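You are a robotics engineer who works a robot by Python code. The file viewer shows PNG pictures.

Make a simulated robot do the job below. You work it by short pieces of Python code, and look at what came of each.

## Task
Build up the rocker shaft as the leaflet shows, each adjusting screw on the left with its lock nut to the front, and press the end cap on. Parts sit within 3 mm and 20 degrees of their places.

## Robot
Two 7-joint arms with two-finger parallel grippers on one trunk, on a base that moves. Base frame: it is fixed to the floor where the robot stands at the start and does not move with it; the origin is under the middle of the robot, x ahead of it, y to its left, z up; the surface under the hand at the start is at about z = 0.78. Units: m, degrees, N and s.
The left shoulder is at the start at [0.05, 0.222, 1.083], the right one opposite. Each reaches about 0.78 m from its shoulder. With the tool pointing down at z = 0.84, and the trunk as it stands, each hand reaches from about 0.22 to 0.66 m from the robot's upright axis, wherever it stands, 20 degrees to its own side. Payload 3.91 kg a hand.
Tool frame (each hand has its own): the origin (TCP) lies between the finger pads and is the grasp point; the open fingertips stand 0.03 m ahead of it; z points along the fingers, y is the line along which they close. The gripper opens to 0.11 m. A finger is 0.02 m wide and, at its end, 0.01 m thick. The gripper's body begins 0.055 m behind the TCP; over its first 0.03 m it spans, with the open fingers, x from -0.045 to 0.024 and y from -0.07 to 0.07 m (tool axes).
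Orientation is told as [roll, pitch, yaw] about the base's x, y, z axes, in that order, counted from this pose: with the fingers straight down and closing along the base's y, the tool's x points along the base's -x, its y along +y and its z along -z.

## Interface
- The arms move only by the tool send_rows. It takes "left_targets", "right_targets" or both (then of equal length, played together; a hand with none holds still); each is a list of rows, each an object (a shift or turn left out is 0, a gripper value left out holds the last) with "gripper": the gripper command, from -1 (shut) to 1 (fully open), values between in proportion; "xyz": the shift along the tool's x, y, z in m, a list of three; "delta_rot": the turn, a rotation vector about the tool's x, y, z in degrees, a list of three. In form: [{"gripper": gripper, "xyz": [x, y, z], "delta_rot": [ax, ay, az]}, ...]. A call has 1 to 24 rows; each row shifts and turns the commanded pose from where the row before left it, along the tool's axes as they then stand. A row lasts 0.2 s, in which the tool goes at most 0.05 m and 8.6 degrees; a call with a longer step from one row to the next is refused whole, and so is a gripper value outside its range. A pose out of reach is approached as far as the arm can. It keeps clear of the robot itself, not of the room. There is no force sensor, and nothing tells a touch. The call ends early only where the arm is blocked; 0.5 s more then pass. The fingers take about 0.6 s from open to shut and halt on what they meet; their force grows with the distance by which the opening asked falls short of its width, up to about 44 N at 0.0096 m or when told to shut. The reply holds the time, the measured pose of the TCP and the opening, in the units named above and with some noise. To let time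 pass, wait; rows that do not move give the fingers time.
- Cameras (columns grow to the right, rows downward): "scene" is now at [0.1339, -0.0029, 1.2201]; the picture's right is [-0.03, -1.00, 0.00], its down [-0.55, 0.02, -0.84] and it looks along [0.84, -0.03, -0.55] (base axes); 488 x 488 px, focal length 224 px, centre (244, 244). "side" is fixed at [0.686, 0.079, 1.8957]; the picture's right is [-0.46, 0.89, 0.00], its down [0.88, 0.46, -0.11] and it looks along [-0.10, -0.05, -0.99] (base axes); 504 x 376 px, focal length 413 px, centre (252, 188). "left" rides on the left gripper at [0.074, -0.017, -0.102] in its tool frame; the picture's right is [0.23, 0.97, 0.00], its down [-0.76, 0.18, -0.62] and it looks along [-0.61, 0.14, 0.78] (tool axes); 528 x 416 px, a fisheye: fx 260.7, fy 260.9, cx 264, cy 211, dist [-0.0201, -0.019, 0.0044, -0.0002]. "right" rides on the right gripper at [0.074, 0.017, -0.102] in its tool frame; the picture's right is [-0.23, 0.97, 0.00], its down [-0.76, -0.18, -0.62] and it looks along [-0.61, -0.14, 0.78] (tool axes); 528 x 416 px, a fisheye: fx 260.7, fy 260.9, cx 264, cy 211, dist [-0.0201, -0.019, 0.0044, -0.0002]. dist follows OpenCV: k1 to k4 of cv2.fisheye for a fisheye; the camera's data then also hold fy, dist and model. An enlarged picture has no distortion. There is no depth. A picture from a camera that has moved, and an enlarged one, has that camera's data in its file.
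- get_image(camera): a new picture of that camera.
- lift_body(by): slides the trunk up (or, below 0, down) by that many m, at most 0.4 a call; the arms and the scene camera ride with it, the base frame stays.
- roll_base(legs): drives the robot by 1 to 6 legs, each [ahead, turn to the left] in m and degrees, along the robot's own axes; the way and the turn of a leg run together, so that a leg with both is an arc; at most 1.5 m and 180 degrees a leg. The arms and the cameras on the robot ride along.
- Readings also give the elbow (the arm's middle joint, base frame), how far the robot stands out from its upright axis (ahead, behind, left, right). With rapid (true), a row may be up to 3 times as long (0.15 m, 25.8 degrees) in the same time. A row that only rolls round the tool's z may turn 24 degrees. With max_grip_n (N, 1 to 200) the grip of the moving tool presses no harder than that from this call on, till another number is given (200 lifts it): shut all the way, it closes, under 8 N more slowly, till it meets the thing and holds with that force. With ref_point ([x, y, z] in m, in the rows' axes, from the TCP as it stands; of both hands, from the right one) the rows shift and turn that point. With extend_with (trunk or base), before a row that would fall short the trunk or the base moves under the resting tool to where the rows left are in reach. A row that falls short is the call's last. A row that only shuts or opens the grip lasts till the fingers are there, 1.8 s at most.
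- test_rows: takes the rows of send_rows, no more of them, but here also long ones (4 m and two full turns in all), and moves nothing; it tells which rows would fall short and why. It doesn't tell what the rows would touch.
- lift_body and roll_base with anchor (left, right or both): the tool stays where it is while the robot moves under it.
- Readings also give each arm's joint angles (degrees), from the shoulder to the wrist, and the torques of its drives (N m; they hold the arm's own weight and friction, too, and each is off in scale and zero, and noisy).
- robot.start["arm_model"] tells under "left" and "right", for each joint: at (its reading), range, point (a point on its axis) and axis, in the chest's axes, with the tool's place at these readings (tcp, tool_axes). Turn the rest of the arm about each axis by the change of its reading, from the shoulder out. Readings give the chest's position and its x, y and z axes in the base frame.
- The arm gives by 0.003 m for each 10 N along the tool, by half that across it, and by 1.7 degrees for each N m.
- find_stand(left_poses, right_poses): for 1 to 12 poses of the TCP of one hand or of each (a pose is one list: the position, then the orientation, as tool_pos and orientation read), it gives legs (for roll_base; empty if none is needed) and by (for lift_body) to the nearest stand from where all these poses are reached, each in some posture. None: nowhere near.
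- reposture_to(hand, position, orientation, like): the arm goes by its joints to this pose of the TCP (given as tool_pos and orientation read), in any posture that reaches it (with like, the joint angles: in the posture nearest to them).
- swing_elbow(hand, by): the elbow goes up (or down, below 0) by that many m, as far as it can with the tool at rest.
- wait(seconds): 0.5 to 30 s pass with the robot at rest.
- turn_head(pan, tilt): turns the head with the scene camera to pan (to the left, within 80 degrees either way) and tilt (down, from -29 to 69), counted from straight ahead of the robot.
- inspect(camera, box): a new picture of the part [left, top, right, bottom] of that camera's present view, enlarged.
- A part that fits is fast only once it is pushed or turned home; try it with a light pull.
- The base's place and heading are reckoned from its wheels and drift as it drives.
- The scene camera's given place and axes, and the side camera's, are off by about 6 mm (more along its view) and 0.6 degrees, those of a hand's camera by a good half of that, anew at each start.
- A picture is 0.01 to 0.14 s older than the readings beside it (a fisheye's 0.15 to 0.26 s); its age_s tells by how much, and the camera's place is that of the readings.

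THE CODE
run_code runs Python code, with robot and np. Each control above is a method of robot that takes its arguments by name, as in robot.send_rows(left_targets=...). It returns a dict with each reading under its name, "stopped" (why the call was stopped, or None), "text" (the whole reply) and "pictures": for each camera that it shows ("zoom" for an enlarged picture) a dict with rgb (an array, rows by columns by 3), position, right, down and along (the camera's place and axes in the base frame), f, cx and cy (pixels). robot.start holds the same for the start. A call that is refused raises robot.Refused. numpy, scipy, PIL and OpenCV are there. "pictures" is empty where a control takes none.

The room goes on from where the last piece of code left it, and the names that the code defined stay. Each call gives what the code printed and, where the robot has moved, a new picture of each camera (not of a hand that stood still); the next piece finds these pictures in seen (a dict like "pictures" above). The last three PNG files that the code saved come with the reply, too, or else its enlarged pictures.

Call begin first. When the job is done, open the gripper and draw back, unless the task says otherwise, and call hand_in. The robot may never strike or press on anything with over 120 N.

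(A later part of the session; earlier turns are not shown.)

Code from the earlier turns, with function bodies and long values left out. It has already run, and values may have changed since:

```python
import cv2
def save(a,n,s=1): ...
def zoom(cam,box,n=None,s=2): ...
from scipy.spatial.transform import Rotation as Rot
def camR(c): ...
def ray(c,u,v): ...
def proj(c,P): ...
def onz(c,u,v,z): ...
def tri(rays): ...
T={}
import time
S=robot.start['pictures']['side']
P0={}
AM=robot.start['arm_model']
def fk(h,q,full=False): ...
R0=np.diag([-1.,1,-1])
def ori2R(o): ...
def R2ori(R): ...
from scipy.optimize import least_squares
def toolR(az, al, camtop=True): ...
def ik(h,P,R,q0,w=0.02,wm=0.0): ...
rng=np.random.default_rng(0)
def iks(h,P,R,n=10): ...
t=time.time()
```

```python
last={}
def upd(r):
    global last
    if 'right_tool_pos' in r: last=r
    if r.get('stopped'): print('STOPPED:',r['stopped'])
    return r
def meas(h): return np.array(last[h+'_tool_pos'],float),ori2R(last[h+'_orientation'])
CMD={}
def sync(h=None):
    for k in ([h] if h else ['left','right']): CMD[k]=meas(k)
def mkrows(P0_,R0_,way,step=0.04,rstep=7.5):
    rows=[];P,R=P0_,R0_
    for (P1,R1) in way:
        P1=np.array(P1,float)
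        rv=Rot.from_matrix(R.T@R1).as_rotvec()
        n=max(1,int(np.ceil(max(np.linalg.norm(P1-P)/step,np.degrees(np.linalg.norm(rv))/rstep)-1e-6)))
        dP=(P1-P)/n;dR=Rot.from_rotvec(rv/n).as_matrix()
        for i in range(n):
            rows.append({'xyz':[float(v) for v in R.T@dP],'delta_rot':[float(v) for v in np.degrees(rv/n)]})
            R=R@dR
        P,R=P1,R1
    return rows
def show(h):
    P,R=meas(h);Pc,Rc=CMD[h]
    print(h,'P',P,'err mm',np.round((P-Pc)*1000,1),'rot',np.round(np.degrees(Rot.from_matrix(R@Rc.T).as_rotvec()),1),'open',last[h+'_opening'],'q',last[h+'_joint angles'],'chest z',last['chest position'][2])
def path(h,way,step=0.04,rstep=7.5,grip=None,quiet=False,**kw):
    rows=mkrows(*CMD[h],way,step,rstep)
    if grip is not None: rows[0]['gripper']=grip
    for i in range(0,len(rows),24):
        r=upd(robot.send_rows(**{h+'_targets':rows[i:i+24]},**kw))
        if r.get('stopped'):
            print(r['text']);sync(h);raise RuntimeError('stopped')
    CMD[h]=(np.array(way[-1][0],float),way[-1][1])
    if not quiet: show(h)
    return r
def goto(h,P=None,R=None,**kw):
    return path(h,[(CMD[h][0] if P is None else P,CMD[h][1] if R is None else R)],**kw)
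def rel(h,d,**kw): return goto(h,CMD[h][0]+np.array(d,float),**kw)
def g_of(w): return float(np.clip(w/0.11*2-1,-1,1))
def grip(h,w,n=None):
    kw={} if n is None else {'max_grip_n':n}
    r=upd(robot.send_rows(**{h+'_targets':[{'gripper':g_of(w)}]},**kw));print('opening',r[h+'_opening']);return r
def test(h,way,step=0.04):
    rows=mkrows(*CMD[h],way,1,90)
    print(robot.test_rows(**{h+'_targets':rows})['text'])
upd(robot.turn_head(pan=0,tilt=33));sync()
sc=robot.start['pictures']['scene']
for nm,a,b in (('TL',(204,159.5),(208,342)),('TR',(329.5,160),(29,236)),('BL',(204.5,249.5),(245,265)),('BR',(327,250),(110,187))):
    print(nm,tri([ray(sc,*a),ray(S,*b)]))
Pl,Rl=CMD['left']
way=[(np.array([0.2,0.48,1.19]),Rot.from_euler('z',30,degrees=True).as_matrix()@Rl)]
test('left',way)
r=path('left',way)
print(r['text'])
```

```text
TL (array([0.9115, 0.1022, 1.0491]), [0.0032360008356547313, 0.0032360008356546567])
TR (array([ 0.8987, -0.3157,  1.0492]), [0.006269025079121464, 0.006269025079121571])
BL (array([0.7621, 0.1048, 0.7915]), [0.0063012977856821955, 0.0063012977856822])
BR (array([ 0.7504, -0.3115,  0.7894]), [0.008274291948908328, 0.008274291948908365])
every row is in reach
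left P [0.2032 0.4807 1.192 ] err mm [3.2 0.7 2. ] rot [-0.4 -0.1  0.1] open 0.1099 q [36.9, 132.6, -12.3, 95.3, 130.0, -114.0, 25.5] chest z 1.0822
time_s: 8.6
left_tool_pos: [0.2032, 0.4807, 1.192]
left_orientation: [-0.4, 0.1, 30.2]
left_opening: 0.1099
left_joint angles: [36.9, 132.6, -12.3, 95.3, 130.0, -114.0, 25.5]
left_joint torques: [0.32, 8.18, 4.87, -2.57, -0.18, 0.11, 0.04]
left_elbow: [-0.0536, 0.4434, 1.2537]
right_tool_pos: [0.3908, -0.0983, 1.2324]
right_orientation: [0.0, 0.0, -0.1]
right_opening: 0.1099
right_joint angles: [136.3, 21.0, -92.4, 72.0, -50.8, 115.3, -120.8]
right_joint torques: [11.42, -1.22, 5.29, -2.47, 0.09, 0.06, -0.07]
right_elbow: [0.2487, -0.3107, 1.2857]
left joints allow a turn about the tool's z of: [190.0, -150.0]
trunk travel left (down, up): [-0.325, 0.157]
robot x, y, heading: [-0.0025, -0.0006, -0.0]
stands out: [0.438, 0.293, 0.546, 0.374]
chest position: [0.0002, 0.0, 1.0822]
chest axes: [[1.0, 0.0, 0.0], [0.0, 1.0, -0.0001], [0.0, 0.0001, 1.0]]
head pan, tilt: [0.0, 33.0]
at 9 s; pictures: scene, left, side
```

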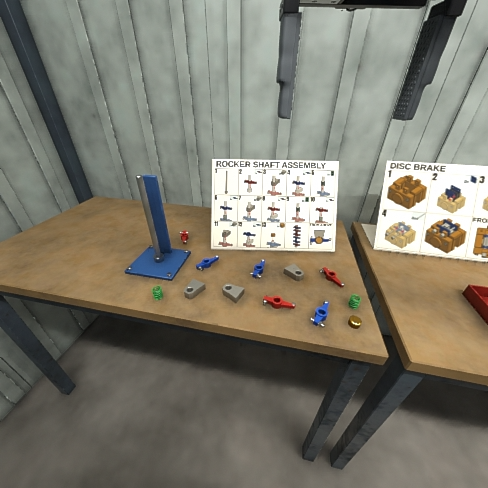

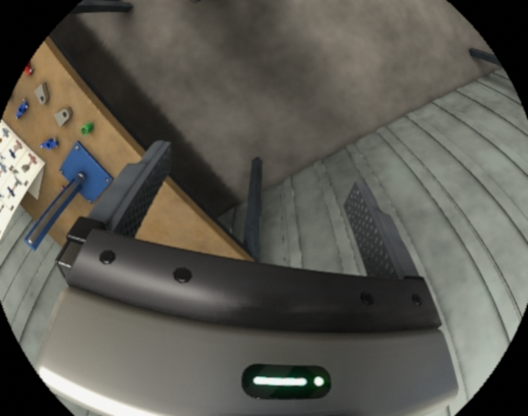

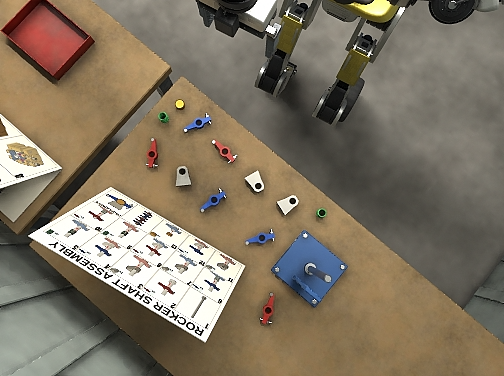

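```python
YAW=-12.3
Rt=Rot.from_euler('z',YAW,degrees=True).as_matrix()
c=seen['left']
for uv in ((245,203),(300,166),(380,128),(440,98),(490,76),(257,158)):
    p=onz(c,*uv,0.0);print(uv,p,Rt.T@p)
for k in P0: 
    if k[-1] not in 'pf' or k=='cap': print(k,Rt.T@P0[k])
print(Rt.T@T['top'], Rt.T@np.array([0.9115,0.1022,1.049]),Rt.T@np.array([0.7621,0.1048,0.79]))
```

```text
(245, 203) [0.9355 0.9989 0.    ] [0.7012 1.1753 0.    ]
(300, 166) [0.5238 1.0532 0.    ] [0.2874 1.1406 0.    ]
(380, 128) [0.0317 1.1923 0.    ] [-0.2231  1.1717  0.    ]
(440, 98) [-0.4048  1.2951  0.    ] [-0.6714  1.1791  0.    ]
(490, 76) [-0.8918  1.4215  0.    ] [-1.1741  1.1988  0.    ]
(257, 158) [0.6548 0.8436 0.    ] [0.46   0.9637 0.    ]
cap [ 0.5072 -0.1572  0.8   ]
sprA [ 0.5619 -0.1703  0.8   ]
sprB [0.489  0.3277 0.8   ]
blue3 [ 0.5143 -0.0815  0.8   ]
red2 [ 0.66   -0.1222  0.8   ]
red3 [0.5275 0.0229 0.8   ]
blue2 [0.6465 0.0861 0.8   ]
blue1 [0.6417 0.2478 0.8   ]
red1 [0.7741 0.378  0.8   ]
ped3 [ 0.6426 -0.029   0.8   ]
ped2 [0.5425 0.1521 0.8   ]
ped1 [0.514  0.2473 0.8   ]
edge1 [ 0.4384 -0.1707  0.78  ]
edge2 [0.4441 0.6207 0.78  ]
leafL [0.9228 0.3031 0.78  ]
leafBL [0.727  0.2618 0.78  ]
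leafBR [ 0.7994 -0.1548  0.78  ]
edgeR [ 0.8444 -0.218   0.78  ]
edgeR2 [ 0.4742 -0.2135  0.78  ]
[0.6201 0.3977 1.0581] [0.8688 0.294  1.049 ] [0.7223 0.2647 0.79  ]
at 9 s; pictures: none, as the robot has not moved
```

```python
r=upd(robot.roll_base(legs=[[0,68.2],[0.304,0],[0,-60.5],[0.17,0]]))
print(r['text']);sync()
```

```text
time_s: 17.6
left_tool_pos: [0.4343, 0.7912, 1.193]
left_orientation: [0.0, -0.2, 36.3]
left_opening: 0.1099
left_joint angles: [36.8, 132.7, -12.2, 95.3, 129.9, -114.0, 25.4]
left_joint torques: [0.77, 7.55, 4.61, -2.85, -0.1, 0.03, 0.01]
left_elbow: [0.1831, 0.7297, 1.2505]
right_tool_pos: [0.6837, 0.2358, 1.2326]
right_orientation: [0.0, -0.1, 6.2]
right_opening: 0.1099
right_joint angles: [136.3, 21.1, -92.3, 72.0, -50.9, 115.3, -120.7]
right_joint torques: [11.23, -0.08, 5.24, -2.39, 0.09, 0.05, -0.05]
right_elbow: [0.5644, 0.0115, 1.2894]
trunk travel left (down, up): [-0.324, 0.158]
robot x, y, heading: [0.2804, 0.2938, 6.1]
stands out: [0.438, 0.293, 0.546, 0.374]
chest position: [0.284, 0.2927, 1.0834]
chest axes: [[0.9941, 0.1083, -0.0002], [-0.1083, 0.9941, 0.0], [0.0002, 0.0, 1.0]]
head pan, tilt: [0.0, 33.0]
at 18 s; pictures: scene, right, left, side
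```

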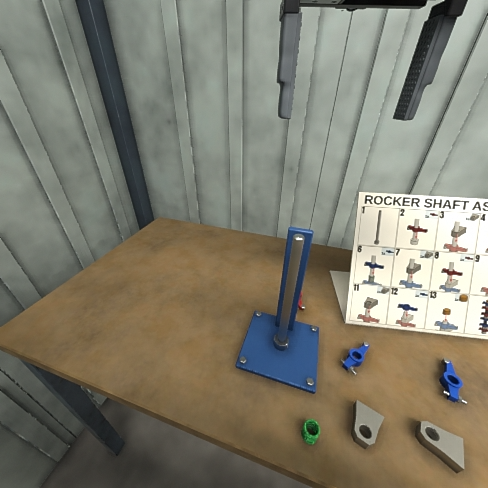

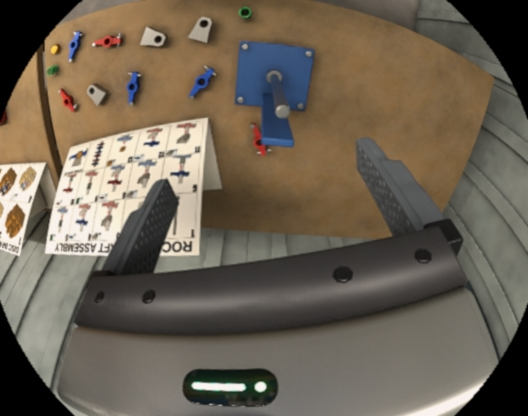

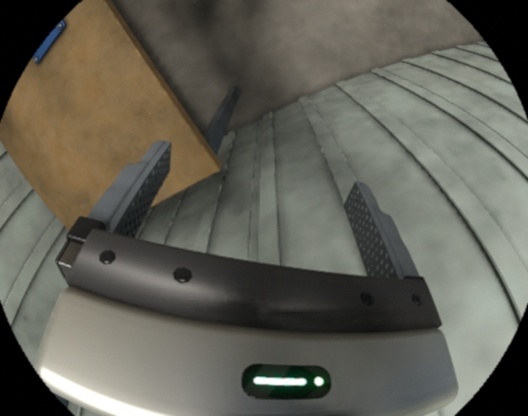

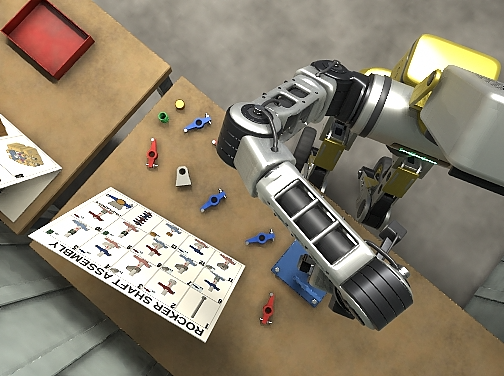

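```python
def look(P,half=60,cam='right',n=None,s=2):
    c=robot.get_image(camera=cam)['pictures'][cam]
    u,v=proj(c,P)[0];H,W=c['rgb'].shape[:2]
    hw=half*W/H
    u=np.clip(u,hw,W-hw);v=np.clip(v,half,H-half)
    r=robot.inspect(camera=cam,box=[int(round(x)) for x in (u-hw,v-half,u+hw,v+half)])
    z=r['pictures']['zoom']
    if n: save(z['rgb'],n,s)
    return z
r=robot.get_image(camera='right');print(r.keys(),r['text'])
z=look(np.array([0.69,0.25,0.9]),70,n='a.png');print({k:v for k,v in z.items() if k!='rgb'})
print({k:v for k,v in seen['right'].items() if k!='rgb'})
for i in range(5):
    upd(robot.wait(seconds=0.5));print(last['right_tool_pos'],last['right_orientation'],last['right_joint angles'],last['chest position'],last['robot x, y, heading'])
```

```text
dict_keys(['stopped', 'text', 'taken', 'pictures']) taken
{'position': array([0.6112, 0.2444, 1.3335]), 'right': array([ 0.1218,  0.9926, -0.0002]), 'down': array([ 0.7749, -0.0949,  0.6249]), 'along': array([ 0.6202, -0.0763, -0.7807]), 'f': 563.6, 'cx': 231.5, 'cy': 629.3, 'age_s': 0.16}
{'position': array([0.6112, 0.2444, 1.3335]), 'right': array([ 0.1218,  0.9926, -0.0002]), 'down': array([ 0.7749, -0.0949,  0.6249]), 'along': array([ 0.6202, -0.0763, -0.7807]), 'f': 260.7, 'cx': 264.0, 'cy': 211.0, 'fy': 260.9, 'dist': array([-0.0201, -0.019 ,  0.0044, -0.0002]), 'model': 'fisheye', 'age_s': 0.16}
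[0.6841, 0.2357, 1.2327] [0.0, -0.1, 6.2] [136.3, 21.1, -92.3, 72.0, -50.9, 115.3, -120.7] [0.2844, 0.2927, 1.0834] [0.2821, 0.2887, 6.1]
[0.6841, 0.2357, 1.2327] [0.0, -0.1, 6.2] [136.3, 21.1, -92.3, 72.0, -50.9, 115.3, -120.7] [0.2844, 0.2927, 1.0834] [0.2821, 0.2887, 6.1]
[0.6841, 0.2357, 1.2327] [0.0, -0.1, 6.2] [136.3, 21.1, -92.3, 72.0, -50.9, 115.3, -120.7] [0.2844, 0.2927, 1.0834] [0.2821, 0.2887, 6.1]
[0.6841, 0.2358, 1.2327] [0.0, -0.1, 6.2] [136.3, 21.1, -92.3, 72.0, -50.9, 115.3, -120.7] [0.2844, 0.2927, 1.0834] [0.2821, 0.2887, 6.1]
[0.6841, 0.2358, 1.2327] [0.0, -0.1, 6.2] [136.3, 21.1, -92.3, 72.0, -50.9, 115.3, -120.7] [0.2844, 0.2927, 1.0834] [0.2821, 0.2887, 6.1]
at 20 s; pictures: scene, side, a.png
```

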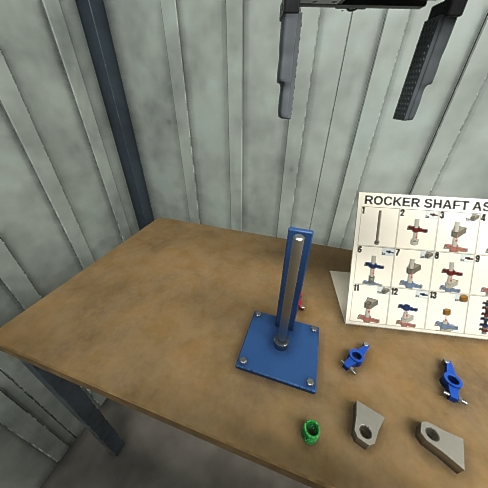

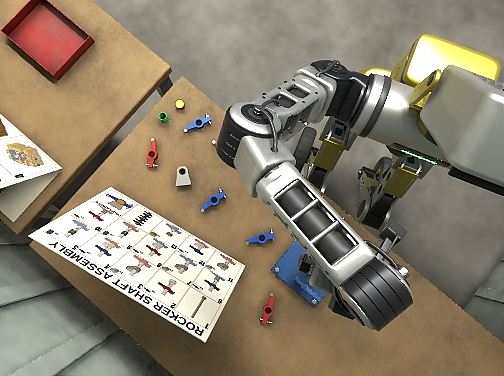

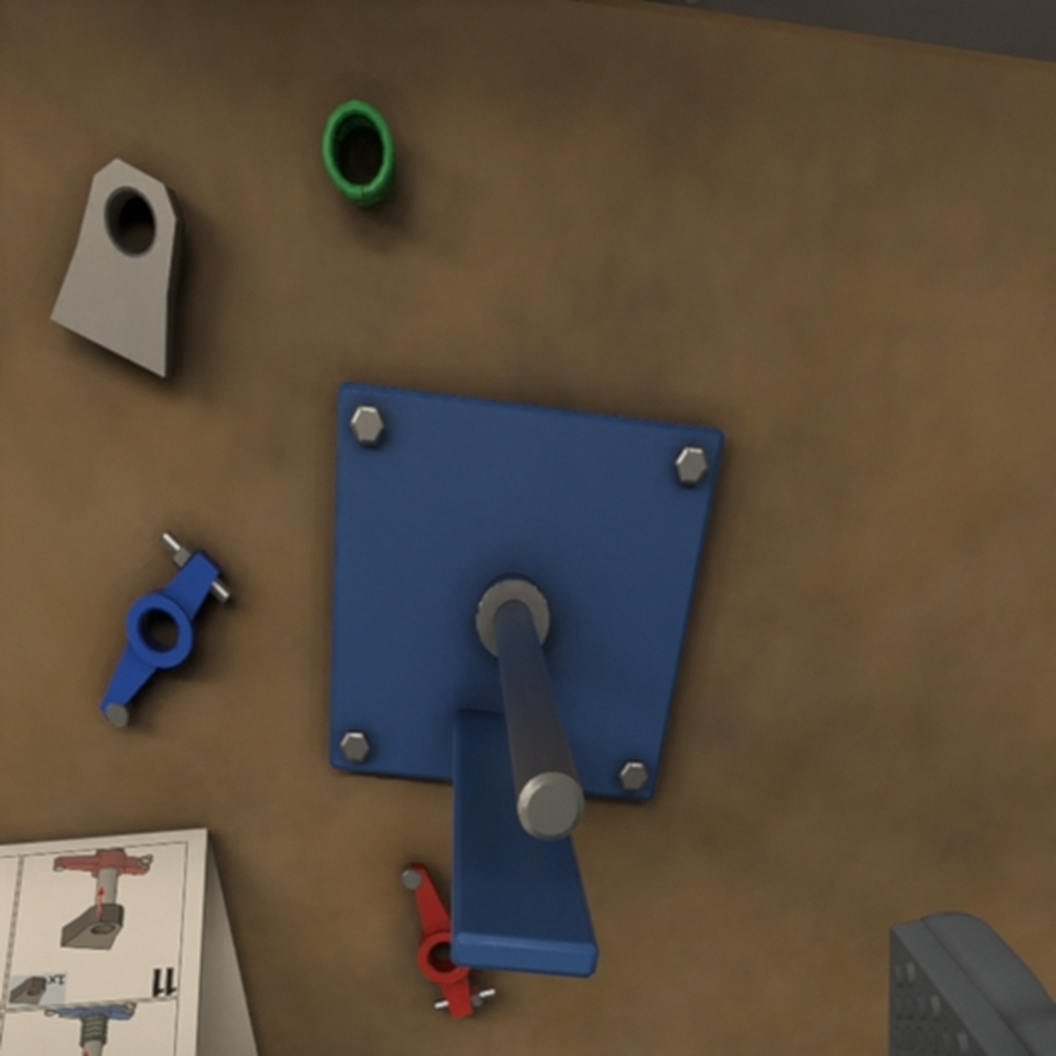

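```python
def vertR(yaw): return Rot.from_euler('z',yaw,degrees=True).as_matrix()@R0
sync()
V=[]
def snap(P,half,n=None):
    upd(robot.wait(seconds=0.5))
    z=look(np.array(P),half,n=n);z=dict(z);z['tool']=meas('right');z['q']=last['right_joint angles'];return z
z=dict(z);z['tool']=meas('right');V.append(z)
C0=[0.69,0.24,0.9]
for (P,yaw,n) in (([0.70,0.16,1.16],40,'a.png'),([0.66,0.28,1.16],-50,'b.png'),([0.66,0.2,1.16],-140,'c.png')):
    way=[(np.array(P),vertR(yaw))]
    test('right',way)
    path('right',way)
    V.append(snap(C0,85,n))
```

```text
every row is in reach
right P [0.6983 0.1594 1.1595] err mm [-1.7 -0.6 -0.5] rot [ 0.3 -0.2 -0.2] open 0.1099 q [132.6, 38.5, -97.1, 90.7, -55.7, 108.4, -157.7] chest z 1.0834
every row is in reach
right P [0.6624 0.2825 1.1605] err mm [2.4 2.5 0.5] rot [-0.2 -0.1 -0.3] open 0.1099 q [144.5, 17.7, -110.4, 86.5, -39.4, 94.6, -62.5] chest z 1.0823
every row is in reach
right P [0.6592 0.2014 1.1602] err mm [-0.8  1.4  0.2] rot [ 0.2  0.3 -0. ] open 0.1099 q [152.6, 29.7, -120.1, 96.1, -38.0, 93.8, 19.4] chest z 1.0816
at 29 s; pictures: scene, right, side, a.png, b.png, c.png
```

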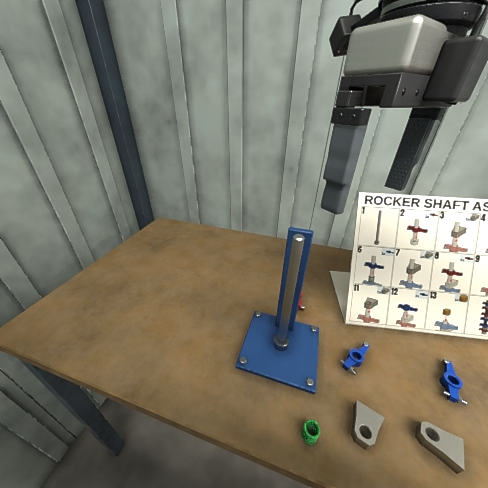

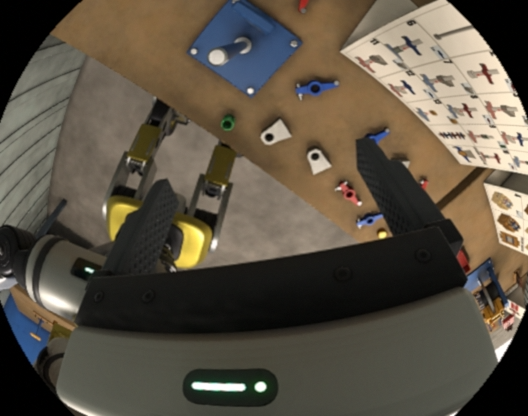

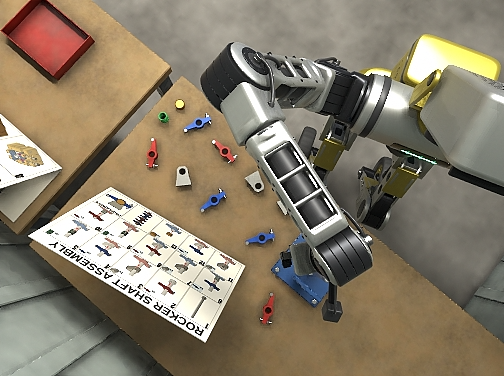

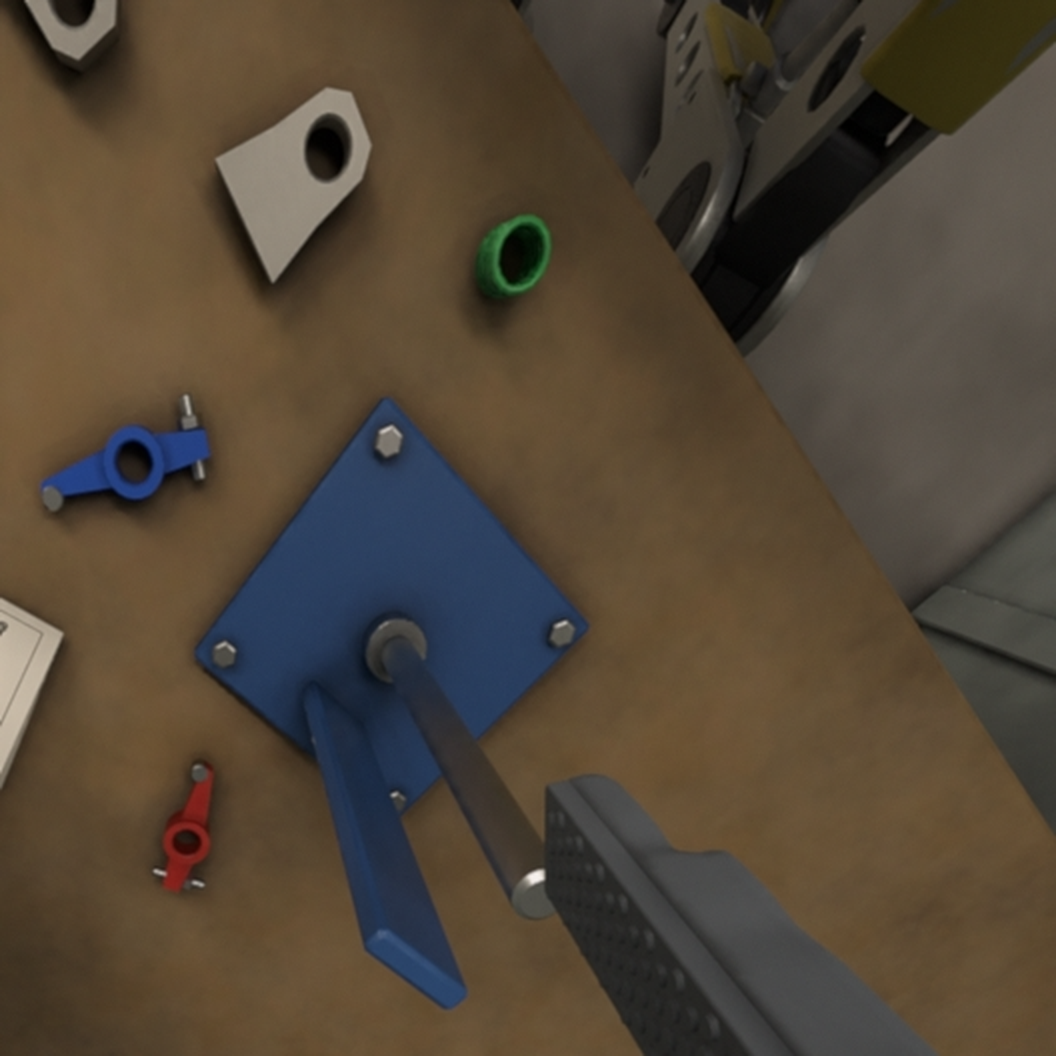

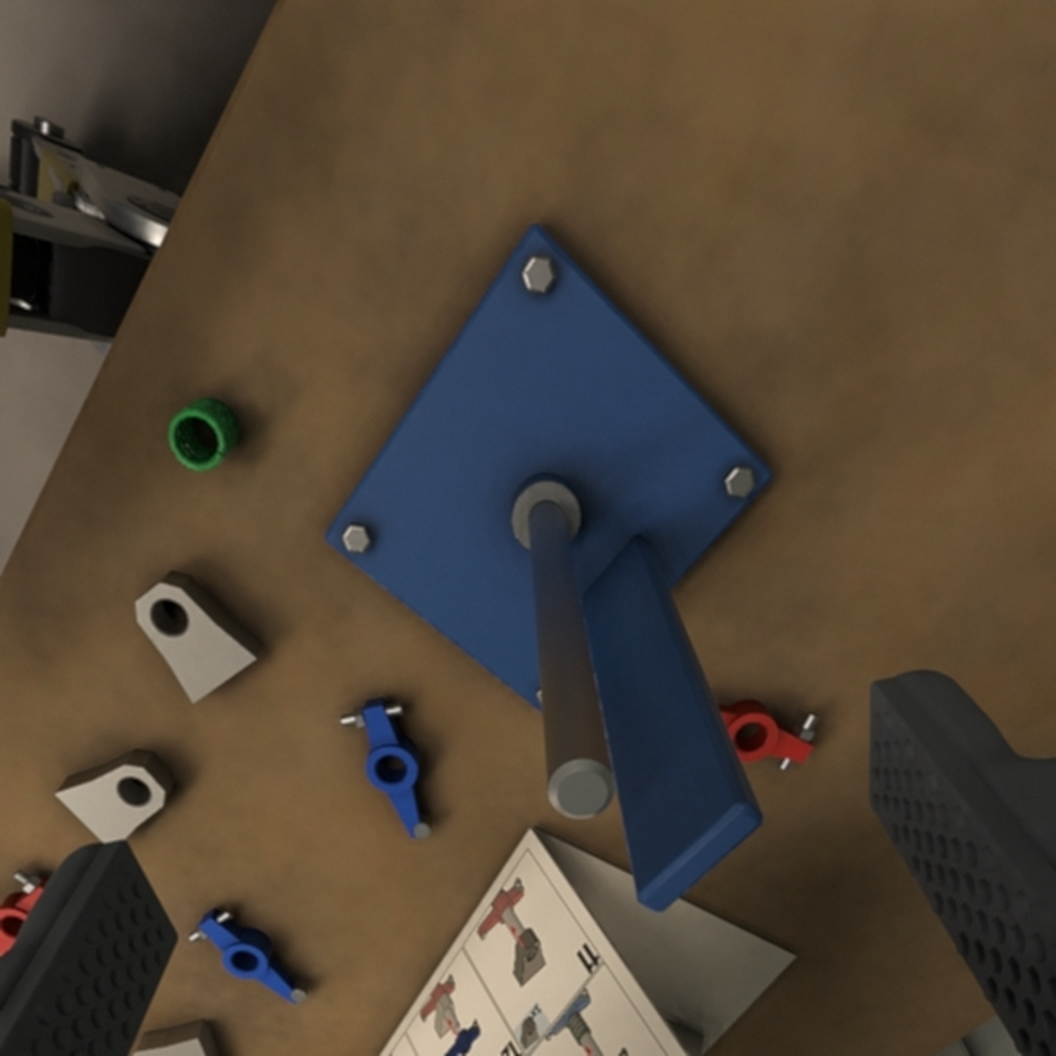

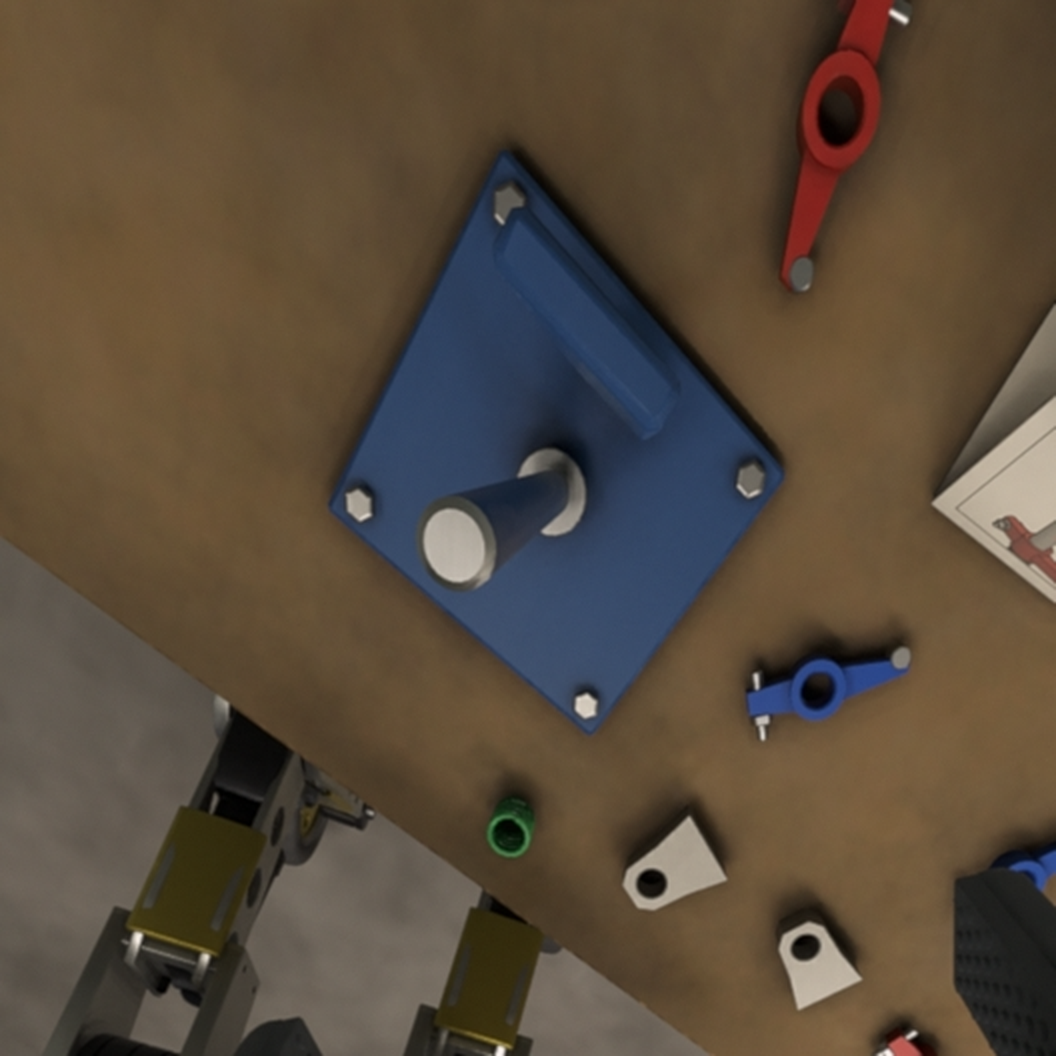

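```python
obs=[
{'b_fr':(367,424),'b_fl':(691,465),'b_br':(354,746),'b_bl':(633,776),'top':(552,806),'blue1':(159,630),'blue1p':(117,714),'ped1':(130,220),'ped1a':(51,318),'ped1b':(165,378),'red1p':(411,879),'red1':(443,958),'spr':(358,151),'leaf':(207,829)},
{'b_fr':(388,441),'b_fl':(563,633),'b_br':(224,654),'top':(535,895),'blue1':(133,462),'blue1p':(52,497),'ped1':(327,147),'ped1a':(216,160),'ped1b':(273,283),'red1p':(199,773),'red1':(187,843),'spr':(521,254),'leaf':(63,634)},
{'b_fr':(356,538),'b_fl':(538,273),'b_bl':(739,482),'top':(581,790),'blue1':(391,769),'blue1p':(421,831),'ped1':(169,616),'ped1a':(194,703),'ped1b':(256,658),'red1':(750,737),'spr':(198,437),'leaf':(531,829)},
{'b_fr':(585,705),'b_fl':(358,504),'b_br':(750,479),'b_bl':(508,203),'top':(454,545),'blue1':(818,689),'blue1p':(901,657),'ped1':(651,883),'ped1a':(727,879),'ped1b':(690,816),'red1p':(801,273),'red1':(842,110),'spr':(509,836),'leaf':(933,502)}]
def corr(c,x):
    c=dict(c);M=camR(c)
    c['position']=np.array(c['position'])+M@x[:3]
    M=M@Rot.from_rotvec(x[3:6]).as_matrix()
    c['right'],c['down'],c['along']=M.T
    return c
def bundle(V,obs,x0=np.zeros(6)):
    names=sorted({k for o in obs for k in o if sum(k in oo for oo in obs)>1})
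    X0=[tri([ray(v,o[k][0]/2,o[k][1]/2) for v,o in zip(V,obs) if k in o])[0] for k in names]
    def f(p):
        X=p[6:].reshape(-1,3);e=[]
        for v,o in zip(V,obs):
            c=corr(v,p[:6])
            for k in o:
                if k in names: e.append(proj(c,X[names.index(k)])[0]-np.array(o[k])/2)
        return np.r_[np.concatenate(e),p[:3]/0.004*.5,p[3:6]/0.007*.5]
    p0=np.r_[x0,np.ravel(X0)]
    print('rms before',np.sqrt(np.mean(f(p0)[:-6]**2)))
    s=least_squares(f,p0,x_scale=0.001,loss='soft_l1')
    print('rms after',np.sqrt(np.mean(s.fun[:-6]**2)),'dx mm',s.x[:3]*1000,'rot',np.degrees(s.x[3:6]))
    cov=np.linalg.inv(s.jac.T@s.jac)*0.25;print('sd',np.sqrt(np.diag(cov))[:6]*1000)
    return s.x[:6],dict(zip(names,s.x[6:].reshape(-1,3))),s
HE,X,s=bundle(V,obs)
for k in X: print(k,X[k])
print(np.round(s.fun[:-6].reshape(-1,2).T,1))
for v in V:
    P,R=v['tool'];print(R.T@(v['position']-P),R.T@v['along'],R.T@v['right'])
for a,b in (('b_fr','b_fl'),('b_br','b_bl'),('b_fr','b_br'),('red1p','red1'),('ped1a','ped1b')):
    d=X[b]-X[a];print(a,b,np.linalg.norm(d),np.degrees(np.arctan2(d[1],d[0])))
print((X['b_fr']+X['b_fl']+X['b_br']+X['b_bl'])/4)
```

```text
rms before 2.2254699529281865
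rms after 0.9957751729679855 dx mm [1.514  1.8455 2.301 ] rot [ 0.0739  0.1306 -0.0936]
sd [0.3561 2.6652 3.3073 1.1946 1.2585 1.4264]
b_bl [0.7703 0.3056 0.7968]
b_br [0.7419 0.1819 0.7976]
b_fl [0.6554 0.3307 0.7976]
b_fr [0.628  0.2074 0.7973]
blue1 [0.6869 0.1082 0.7968]
blue1p [0.7169 0.0797 0.7944]
leaf [0.7726 0.1042 0.7871]
ped1 [0.5618 0.1352 0.7992]
ped1a [0.5842 0.0993 0.8016]
ped1b [0.6052 0.1355 0.8017]
red1 [0.8456 0.2087 0.7973]
red1p [0.8052 0.1981 0.795 ]
spr [0.5544 0.2179 0.81  ]
top [0.6986 0.2556 1.0552]
[[ 0.1  0.9  0.4  0.9 -2.7 -0.2 -0.3 -0.1 -0.2 -0.3  0.4  0.7 -0.1 -0.3 -0.3 -1.  -0.8  0.8 -0.6 -0.5 -0.5 -0.6 -0.6 -0.7 -1.5 -0.7 -0.7  1.2  1.2
   2.6  0.9  1.4  1.5  1.2  0.9  1.3  1.8  0.3  1.1  0.   0.1  0.1  0.7 -0.3 -0.3 -0.2 -0.3 -0.5 -0.9 -0.  -0.2 -0.9 -0.7]
 [-2.1 -2.5 -0.6 -0.2 -1.8 -1.  -1.  -2.1 -1.6 -2.6 -0.4 -0.6 -4.5 -0.5  0.5  0.4  0.9 -0.5  0.6  0.9  0.7  0.8  0.7  0.7  0.1  0.6  0.4  0.4  0.6
   0.1  0.9  0.1 -0.1  0.4  0.2  0.4  0.5  0.9  0.2  0.3  0.5  0.3  0.8 -1.   0.5  0.5  0.5  0.4  0.1  0.2  0.4 -0.3  0.1]]
[ 0.0714  0.0164 -0.1009] [-0.607  -0.1428  0.7818] [-0.2283  0.9736  0.0006]
[ 0.0729  0.0145 -0.1021] [-0.6067 -0.1406  0.7823] [-0.2266  0.974  -0.0007]
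[ 0.0715  0.0165 -0.1016] [-0.6065 -0.1421  0.7823] [-0.228   0.9736  0.0001]
[ 0.0739  0.0217 -0.1012] [-0.6067 -0.1411  0.7823] [-0.2255  0.9742  0.0009]
b_fr b_fl 0.12633323058508136 77.477731316079
b_br b_bl 0.12685064551810707 77.10816094805118
b_fr b_br 0.11676617985502652 -12.576016921777857
red1p red1 0.04188639106796891 14.670874210744783
ped1a ped1b 0.04178797700297643 59.92266777280657
[0.6989 0.2564 0.7973]
at 29 s; pictures: none, as the robot has not moved
```

```python
def fkw(h,r=None):
    r=r or last
    Rc=np.array(r['chest axes']).T;p,R=fk(h,r[h+'_joint angles'])
    return np.array(r['chest position'])+Rc@p,Rc@R
ims=[]
for i in range(6):
    upd(robot.wait(seconds=1.5))
    z=robot.inspect(camera='right',box=[200,20,288,90])['pictures']['zoom']
    P,R=meas('right');Pf,Rf=fkw('right')
    g=cv2.cvtColor(z['rgb'],cv2.COLOR_RGB2GRAY).astype(np.float32);ims.append(g)
    print(last['time_s'],P,last['right_orientation'],'fk',Pf,'cam',z['position'],R.T@(z['position']-P),last['chest position'],last['robot x, y, heading'],np.round(cv2.phaseCorrelate(ims[0],g)[0],2),z['f'])
print(CMD['right'][0])
for v in V[1:]: print(v['tool'][0],v['position'],v['q'])
```

```text
30.5 [0.6591 0.2014 1.1603] [-0.3, -0.1, -139.9] fk [0.6595 0.2014 1.159 ] cam [0.7301 0.2321 1.2613] [ 0.0739  0.0217 -0.1012] [0.2853, 0.2931, 1.0816] [0.2821, 0.2887, 6.1] [0. 0.] 1182.3
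32.0 [0.6591 0.2014 1.1603] [-0.3, -0.1, -139.9] fk [0.6595 0.2014 1.159 ] cam [0.7301 0.2321 1.2613] [ 0.0739  0.0217 -0.1012] [0.2853, 0.2931, 1.0816] [0.2821, 0.2887, 6.1] [-0.08 -0.01] 1182.3
33.5 [0.6591 0.2014 1.1603] [-0.3, -0.1, -139.9] fk [0.6595 0.2014 1.159 ] cam [0.7301 0.2321 1.2613] [ 0.0739  0.0217 -0.1012] [0.2853, 0.2931, 1.0816] [0.2821, 0.2887, 6.1] [-0.05  0.01] 1182.3
35.0 [0.6591 0.2014 1.1603] [-0.3, -0.1, -139.9] fk [0.6595 0.2014 1.159 ] cam [0.7301 0.2321 1.2613] [ 0.0739  0.0217 -0.1012] [0.2853, 0.2931, 1.0816] [0.2821, 0.2887, 6.1] [-0.05  0.02] 1182.3
36.5 [0.6591 0.2014 1.1603] [-0.3, -0.1, -139.9] fk [0.6595 0.2014 1.159 ] cam [0.7301 0.2321 1.2613] [ 0.0739  0.0217 -0.1012] [0.2853, 0.2931, 1.0816] [0.2821, 0.2887, 6.1] [-0.12 -0.06] 1182.3
38.0 [0.6591 0.2014 1.1603] [-0.3, -0.1, -139.9] fk [0.6595 0.2014 1.159 ] cam [0.7301 0.2321 1.2613] [ 0.0739  0.0217 -0.1012] [0.2853, 0.2931, 1.0816] [0.2821, 0.2887, 6.1] [-0.06 -0.04] 1182.3
[0.66 0.2  1.16]
[0.6983 0.1595 1.1599] [0.6327 0.1236 1.2616] [132.6, 38.4, -97.1, 90.6, -55.7, 108.5, -157.6]
[0.6624 0.2825 1.1603] [0.6291 0.3483 1.2616] [144.4, 17.7, -110.4, 86.5, -39.4, 94.6, -62.6]
[0.6591 0.2013 1.1603] [0.7301 0.232  1.2613] [152.6, 29.7, -120.1, 96.1, -38.0, 93.8, 19.3]
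at 38 s; pictures: scene, side, 057_zoom.png, 059_zoom.png, 061_zoom.png
```

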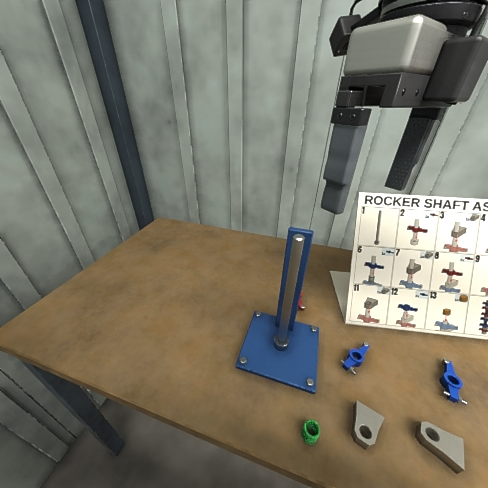

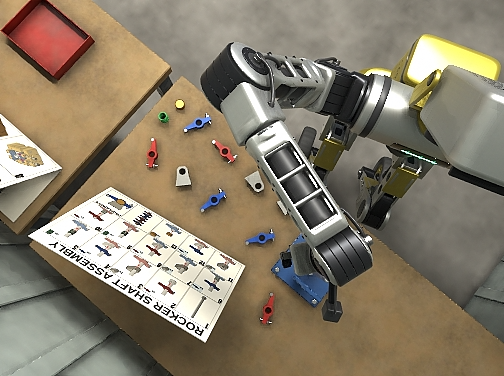

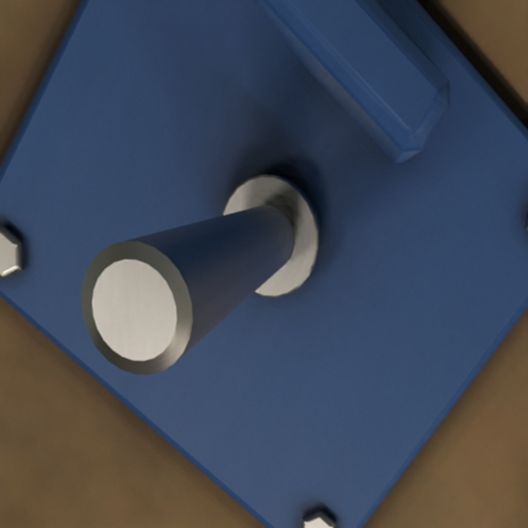

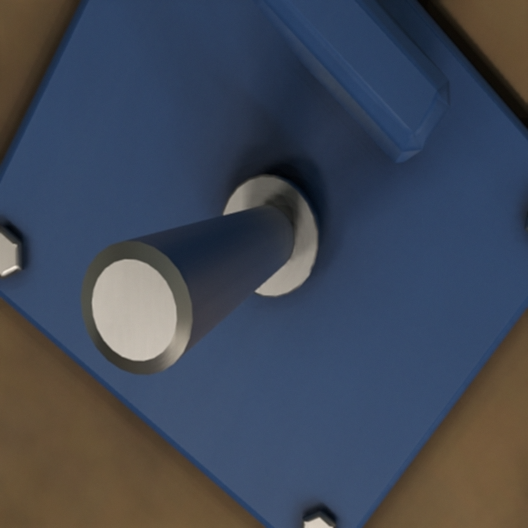

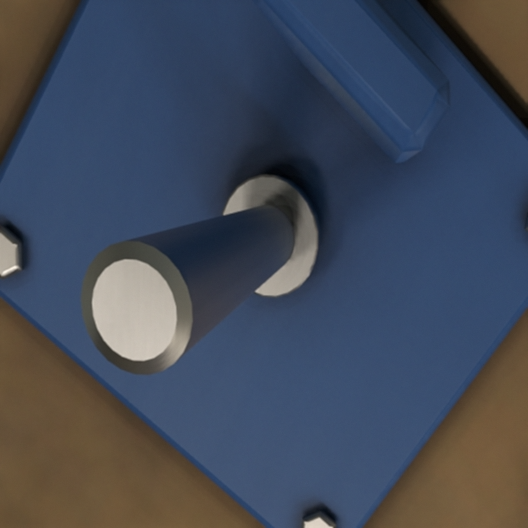

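```python
Mn=np.array([[-0.2275,0.9738,0],[-0.761,-0.178,-0.623],[-0.6067,-0.1417,0.7822]]).T
u_,s_,vt_=np.linalg.svd(Mn);Mn=u_@vt_;tn=np.array([0.074,0.017,-0.102])
def fromtool(v,PR=None):
    c=dict(v);P,R=PR or v['tool']
    c['position']=P+R@tn;c['right'],c['down'],c['along']=(R@Mn).T
    return c
print('tool reading');HE2,X2,s2=bundle([fromtool(v) for v in V],obs)
cm=[V[0]['tool'],(np.array([0.70,0.16,1.16]),vertR(40)),(np.array([0.66,0.28,1.16]),vertR(-50)),(np.array([0.66,0.2,1.16]),vertR(-140))]
print('commanded');HE3,X3,s3=bundle([fromtool(v,p) for v,p in zip(V,cm)],obs)
for k in X2: print(k,X[k],X2[k],X3[k])
print(np.round(s2.fun[:-6].reshape(-1,2).T,1))
```

```text
tool reading
rms before 2.6772548517368846
rms after 0.4976349613358186 dx mm [3.4265 0.6611 1.5209] rot [-0.1331 -0.4244  0.6748]
sd [0.303  2.5651 3.187  0.9249 0.9835 1.0762]
commanded
rms before 2.8680928270790638
rms after 1.1260295068048596 dx mm [1.8766 4.4269 0.7731] rot [ 0.1127  0.5121 -0.7771]
sd [0.3323 2.716  3.3767 1.0881 1.3141 1.5386]
b_bl [0.7703 0.3056 0.7968] [0.7695 0.3059 0.7976] [0.7687 0.3079 0.7951]
b_br [0.7419 0.1819 0.7976] [0.7389 0.183  0.8001] [0.7412 0.183  0.7986]
b_fl [0.6554 0.3307 0.7976] [0.6556 0.333  0.7993] [0.6521 0.3315 0.7971]
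b_fr [0.628  0.2074 0.7973] [0.6261 0.2103 0.7995] [0.6263 0.207  0.7978]
blue1 [0.6869 0.1082 0.7968] [0.6829 0.1106 0.7997] [0.6869 0.1083 0.7979]
blue1p [0.7169 0.0797 0.7944] [0.7122 0.0818 0.7977] [0.7173 0.0802 0.7957]
leaf [0.7726 0.1042 0.7871] [0.7681 0.1052 0.7904] [0.7728 0.1056 0.7886]
ped1 [0.5618 0.1352 0.7992] [0.5591 0.1396 0.802 ] [0.5608 0.1335 0.7998]
ped1a [0.5842 0.0993 0.8016] [0.5807 0.1035 0.8045] [0.5839 0.0978 0.8024]
ped1b [0.6052 0.1355 0.8017] [0.6022 0.1391 0.8047] [0.6044 0.1344 0.8025]
red1 [0.8456 0.2087 0.7973] [0.8425 0.2079 0.8005] [0.846  0.211  0.7957]
red1p [0.8052 0.1981 0.795 ] [0.802  0.198  0.7981] [0.8048 0.2    0.7953]
spr [0.5544 0.2179 0.81  ] [0.5533 0.222  0.8122] [0.5521 0.2165 0.8106]
top [0.6986 0.2556 1.0552] [0.6974 0.258  1.0546] [0.696  0.2566 1.0594]
[[ 0.5  1.   0.4  0.6 -0.5  0.1 -0.   0.6  0.4  0.1  0.2  0.6  0.4 -0.1 -0.1 -0.8 -0.6  1.  -0.5 -0.5 -0.3 -0.5 -0.5 -0.5 -1.2 -0.8 -0.5  0.2  0.3
   1.1  0.1  0.2  0.3  0.2 -0.1  0.3  0.3 -0.4 -0.1  0.2 -0.1 -0.   0.5  0.2 -0.3 -0.3  0.  -0.4 -0.6 -0.1 -0.4 -0.4 -0.8]
 [-0.7 -1.  -0.2  0.   0.  -0.3 -0.4 -0.4 -0.2 -1.  -0.1 -0.4 -1.7 -0.1  0.1  0.1  0.4 -0.2  0.2  0.5 -0.1  0.   0.3  0.3 -0.2  0.5  0.1  0.6  0.7
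  -0.  -0.   0.1 -0.   0.6  0.4  0.8  0.8  1.5  0.2 -0.1  0.1  0.3  0.7 -0.3  0.2  0.3 -0.  -0.1 -0.2  0.1  0.  -0.9 -0.2]]
at 38 s; pictures: none, as the robot has not moved
```

```python
HE=HE2
def cal(z): return corr(fromtool(z),HE)
def snap(P,half=50,n=None,s=2,w=0.5):
    if w: upd(robot.wait(seconds=w))
    c=robot.get_image(camera='right')['pictures']['right'];c=dict(c);c['tool']=meas('right');c=cal(c)
    u,v=proj(c,np.array(P))[0];H,W=c['rgb'].shape[:2]
    u=np.clip(u,half,W-half);v=np.clip(v,half,H-half)
    z=dict(robot.inspect(camera='right',box=[int(round(x)) for x in (u-half,v-half,u+half,v+half)])['pictures']['zoom'])
    z['tool']=meas('right');z['q']=last['right_joint angles'];z=cal(z)
    if n: save(z['rgb'],n,s)
    return z
SH=X2['top'].copy();SY=-13.7
def standR(): return Rot.from_euler('z',SY,degrees=True).as_matrix()
def segdist_box(a,b,lo,hi):
    t=np.linspace(0,1,60)[:,None];p=((a+(b-a)*t)-np.array([SH[0],SH[1],0]))@standR()
    d=np.maximum(np.maximum(lo-p,p-hi),0);return np.linalg.norm(d,axis=1).min()
def armclear(P,R,q0=None,h='right'):
    Rc=np.array(last['chest axes']).T;c=np.array(last['chest position'])
    q,e=ik(h,Rc.T@(P-c),Rc.T@R,np.array(q0 if q0 is not None else last[h+'_joint angles']),w=0.05,wm=0.3)
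    pts=[c+Rc@p for p in fk(h,q,True)[2]]
    d=segdist_box(pts[3],pts[5],np.array([-0.008,-0.022,0.78]),np.array([0.052,0.022,1.055]))
    print('q',np.round(q),'e',round(e,2),'elbow',pts[3],'forearm axis to stand',round(d,3));return q
red1=X2['red1']
for z in (1.12,1.0,0.9,0.815): armclear(np.r_[red1[:2],z],vertR(-173.3))
way=[(np.r_[red1[:2],1.15],vertR(-173.3))]
test('right',way+[(np.r_[red1[:2],0.815],vertR(-173.3))])
path('right',way)
print(last['right_elbow'])
```

```text
q [ 127.   12. -121.   49.  -49.   99.   29.] e 0.0 elbow [0.604  0.0563 1.2506] forearm axis to stand 0.244
q [ 120.   19. -123.   66.  -55.   83.   36.] e 0.0 elbow [0.6211 0.024  1.2138] forearm axis to stand 0.159
q [ 110.   20. -125.   71.  -62.   72.   40.] e 0.0 elbow [0.6383 0.0197 1.1692] forearm axis to stand 0.094
q [ 100.   19. -126.   69.  -67.   64.   41.] e 0.0 elbow [0.6502 0.027  1.1221] forearm axis to stand 0.08
every row is in reach
right P [0.8442 0.2088 1.1475] err mm [ 1.7  0.9 -2.5] rot [-0.   0.1 -0.3] open 0.1099 q [129.4, 7.0, -129.3, 39.2, -41.5, 102.7, 23.4] chest z 1.082
[0.596, 0.0816, 1.2612]
at 40 s; pictures: scene, right, side
```

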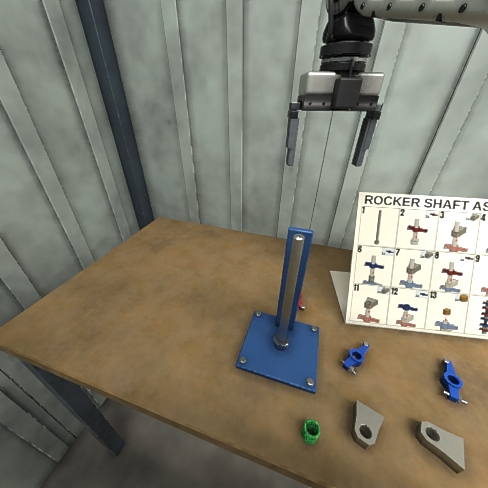

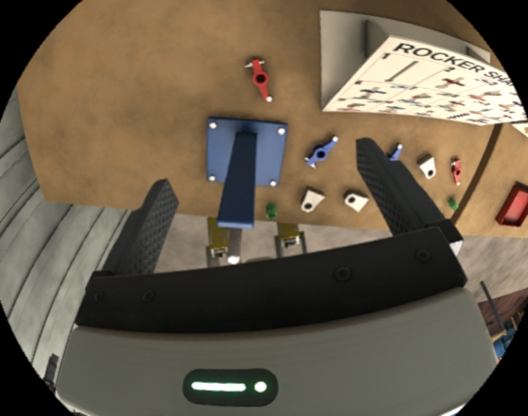

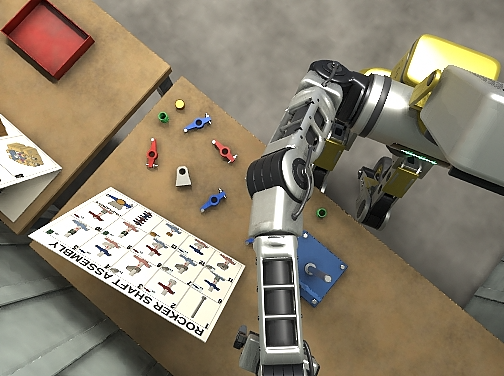

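```python
def curclear(h='right'):
    P,R=meas(h);w=P-0.19*R[:,2];e=np.array(last[h+'_elbow'])
    print('elbow',e,'forearm axis to stand',round(segdist_box(e,w,np.array([-0.008,-0.022,0.78]),np.array([0.052,0.022,1.055])),3))
def ortho(z,C,zz=None,half=0.06,res=0.000125,yaw=0,n=None,grid=0.01):
    # top view on the plane z: picture up = +x(yaw), picture left = +y(yaw)
    N=int(2*half/res);Ry=Rot.from_euler('z',yaw,degrees=True).as_matrix()
    a=(N/2-np.arange(N))*res
    A,B=np.meshgrid(a,a,indexing='ij')
    Pw=np.array([C[0],C[1],C[2] if zz is None else zz])+A.reshape(-1,1)*Ry[:,0]+B.reshape(-1,1)*Ry[:,1]
    uv=proj(z,Pw).astype(np.float32)-0.5
    im=cv2.remap(z['rgb'],uv[:,0].reshape(N,N),uv[:,1].reshape(N,N),cv2.INTER_CUBIC)
    raw=im.copy()
    if n:
        if grid:
            ov=im.copy()
            for k in np.arange(-int(half/grid),int(half/grid)+1):
                p=int(round(N/2+k*grid/res));col=(255,255,0) if k==0 else (255,255,255)
                cv2.line(ov,(p,0),(p,N),col,1);cv2.line(ov,(0,p),(N,p),col,1)
            im=cv2.addWeighted(im,0.7,ov,0.3,0)
        save(im,n)
    return raw
goto('right',np.r_[red1[:2],0.98],grip=g_of(0.06));curclear()
goto('right',np.r_[red1[:2],0.90]);curclear()
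z=snap(red1,65,'a.png')
ortho(z,red1,yaw=6.7,n='b.png');
```

```text
right P [0.8431 0.208  0.9828] err mm [0.6 0.1 2.8] rot [-0.1 -0.  -0.3] open 0.0603 q [119.4, 18.4, -126.4, 67.4, -53.8, 79.5, 36.2] chest z 1.0825
elbow [0.6213 0.0264 1.2159] forearm axis to stand 0.148
right P [0.8431 0.2092 0.9016] err mm [0.6 1.3 1.6] rot [-0.1 -0.  -0.2] open 0.0603 q [110.4, 19.6, -125.3, 70.0, -61.1, 72.2, 39.5] chest z 1.0823
elbow [0.6407 0.0217 1.1699] forearm axis to stand 0.095
at 42 s; pictures: scene, right, side, a.png, b.png
```

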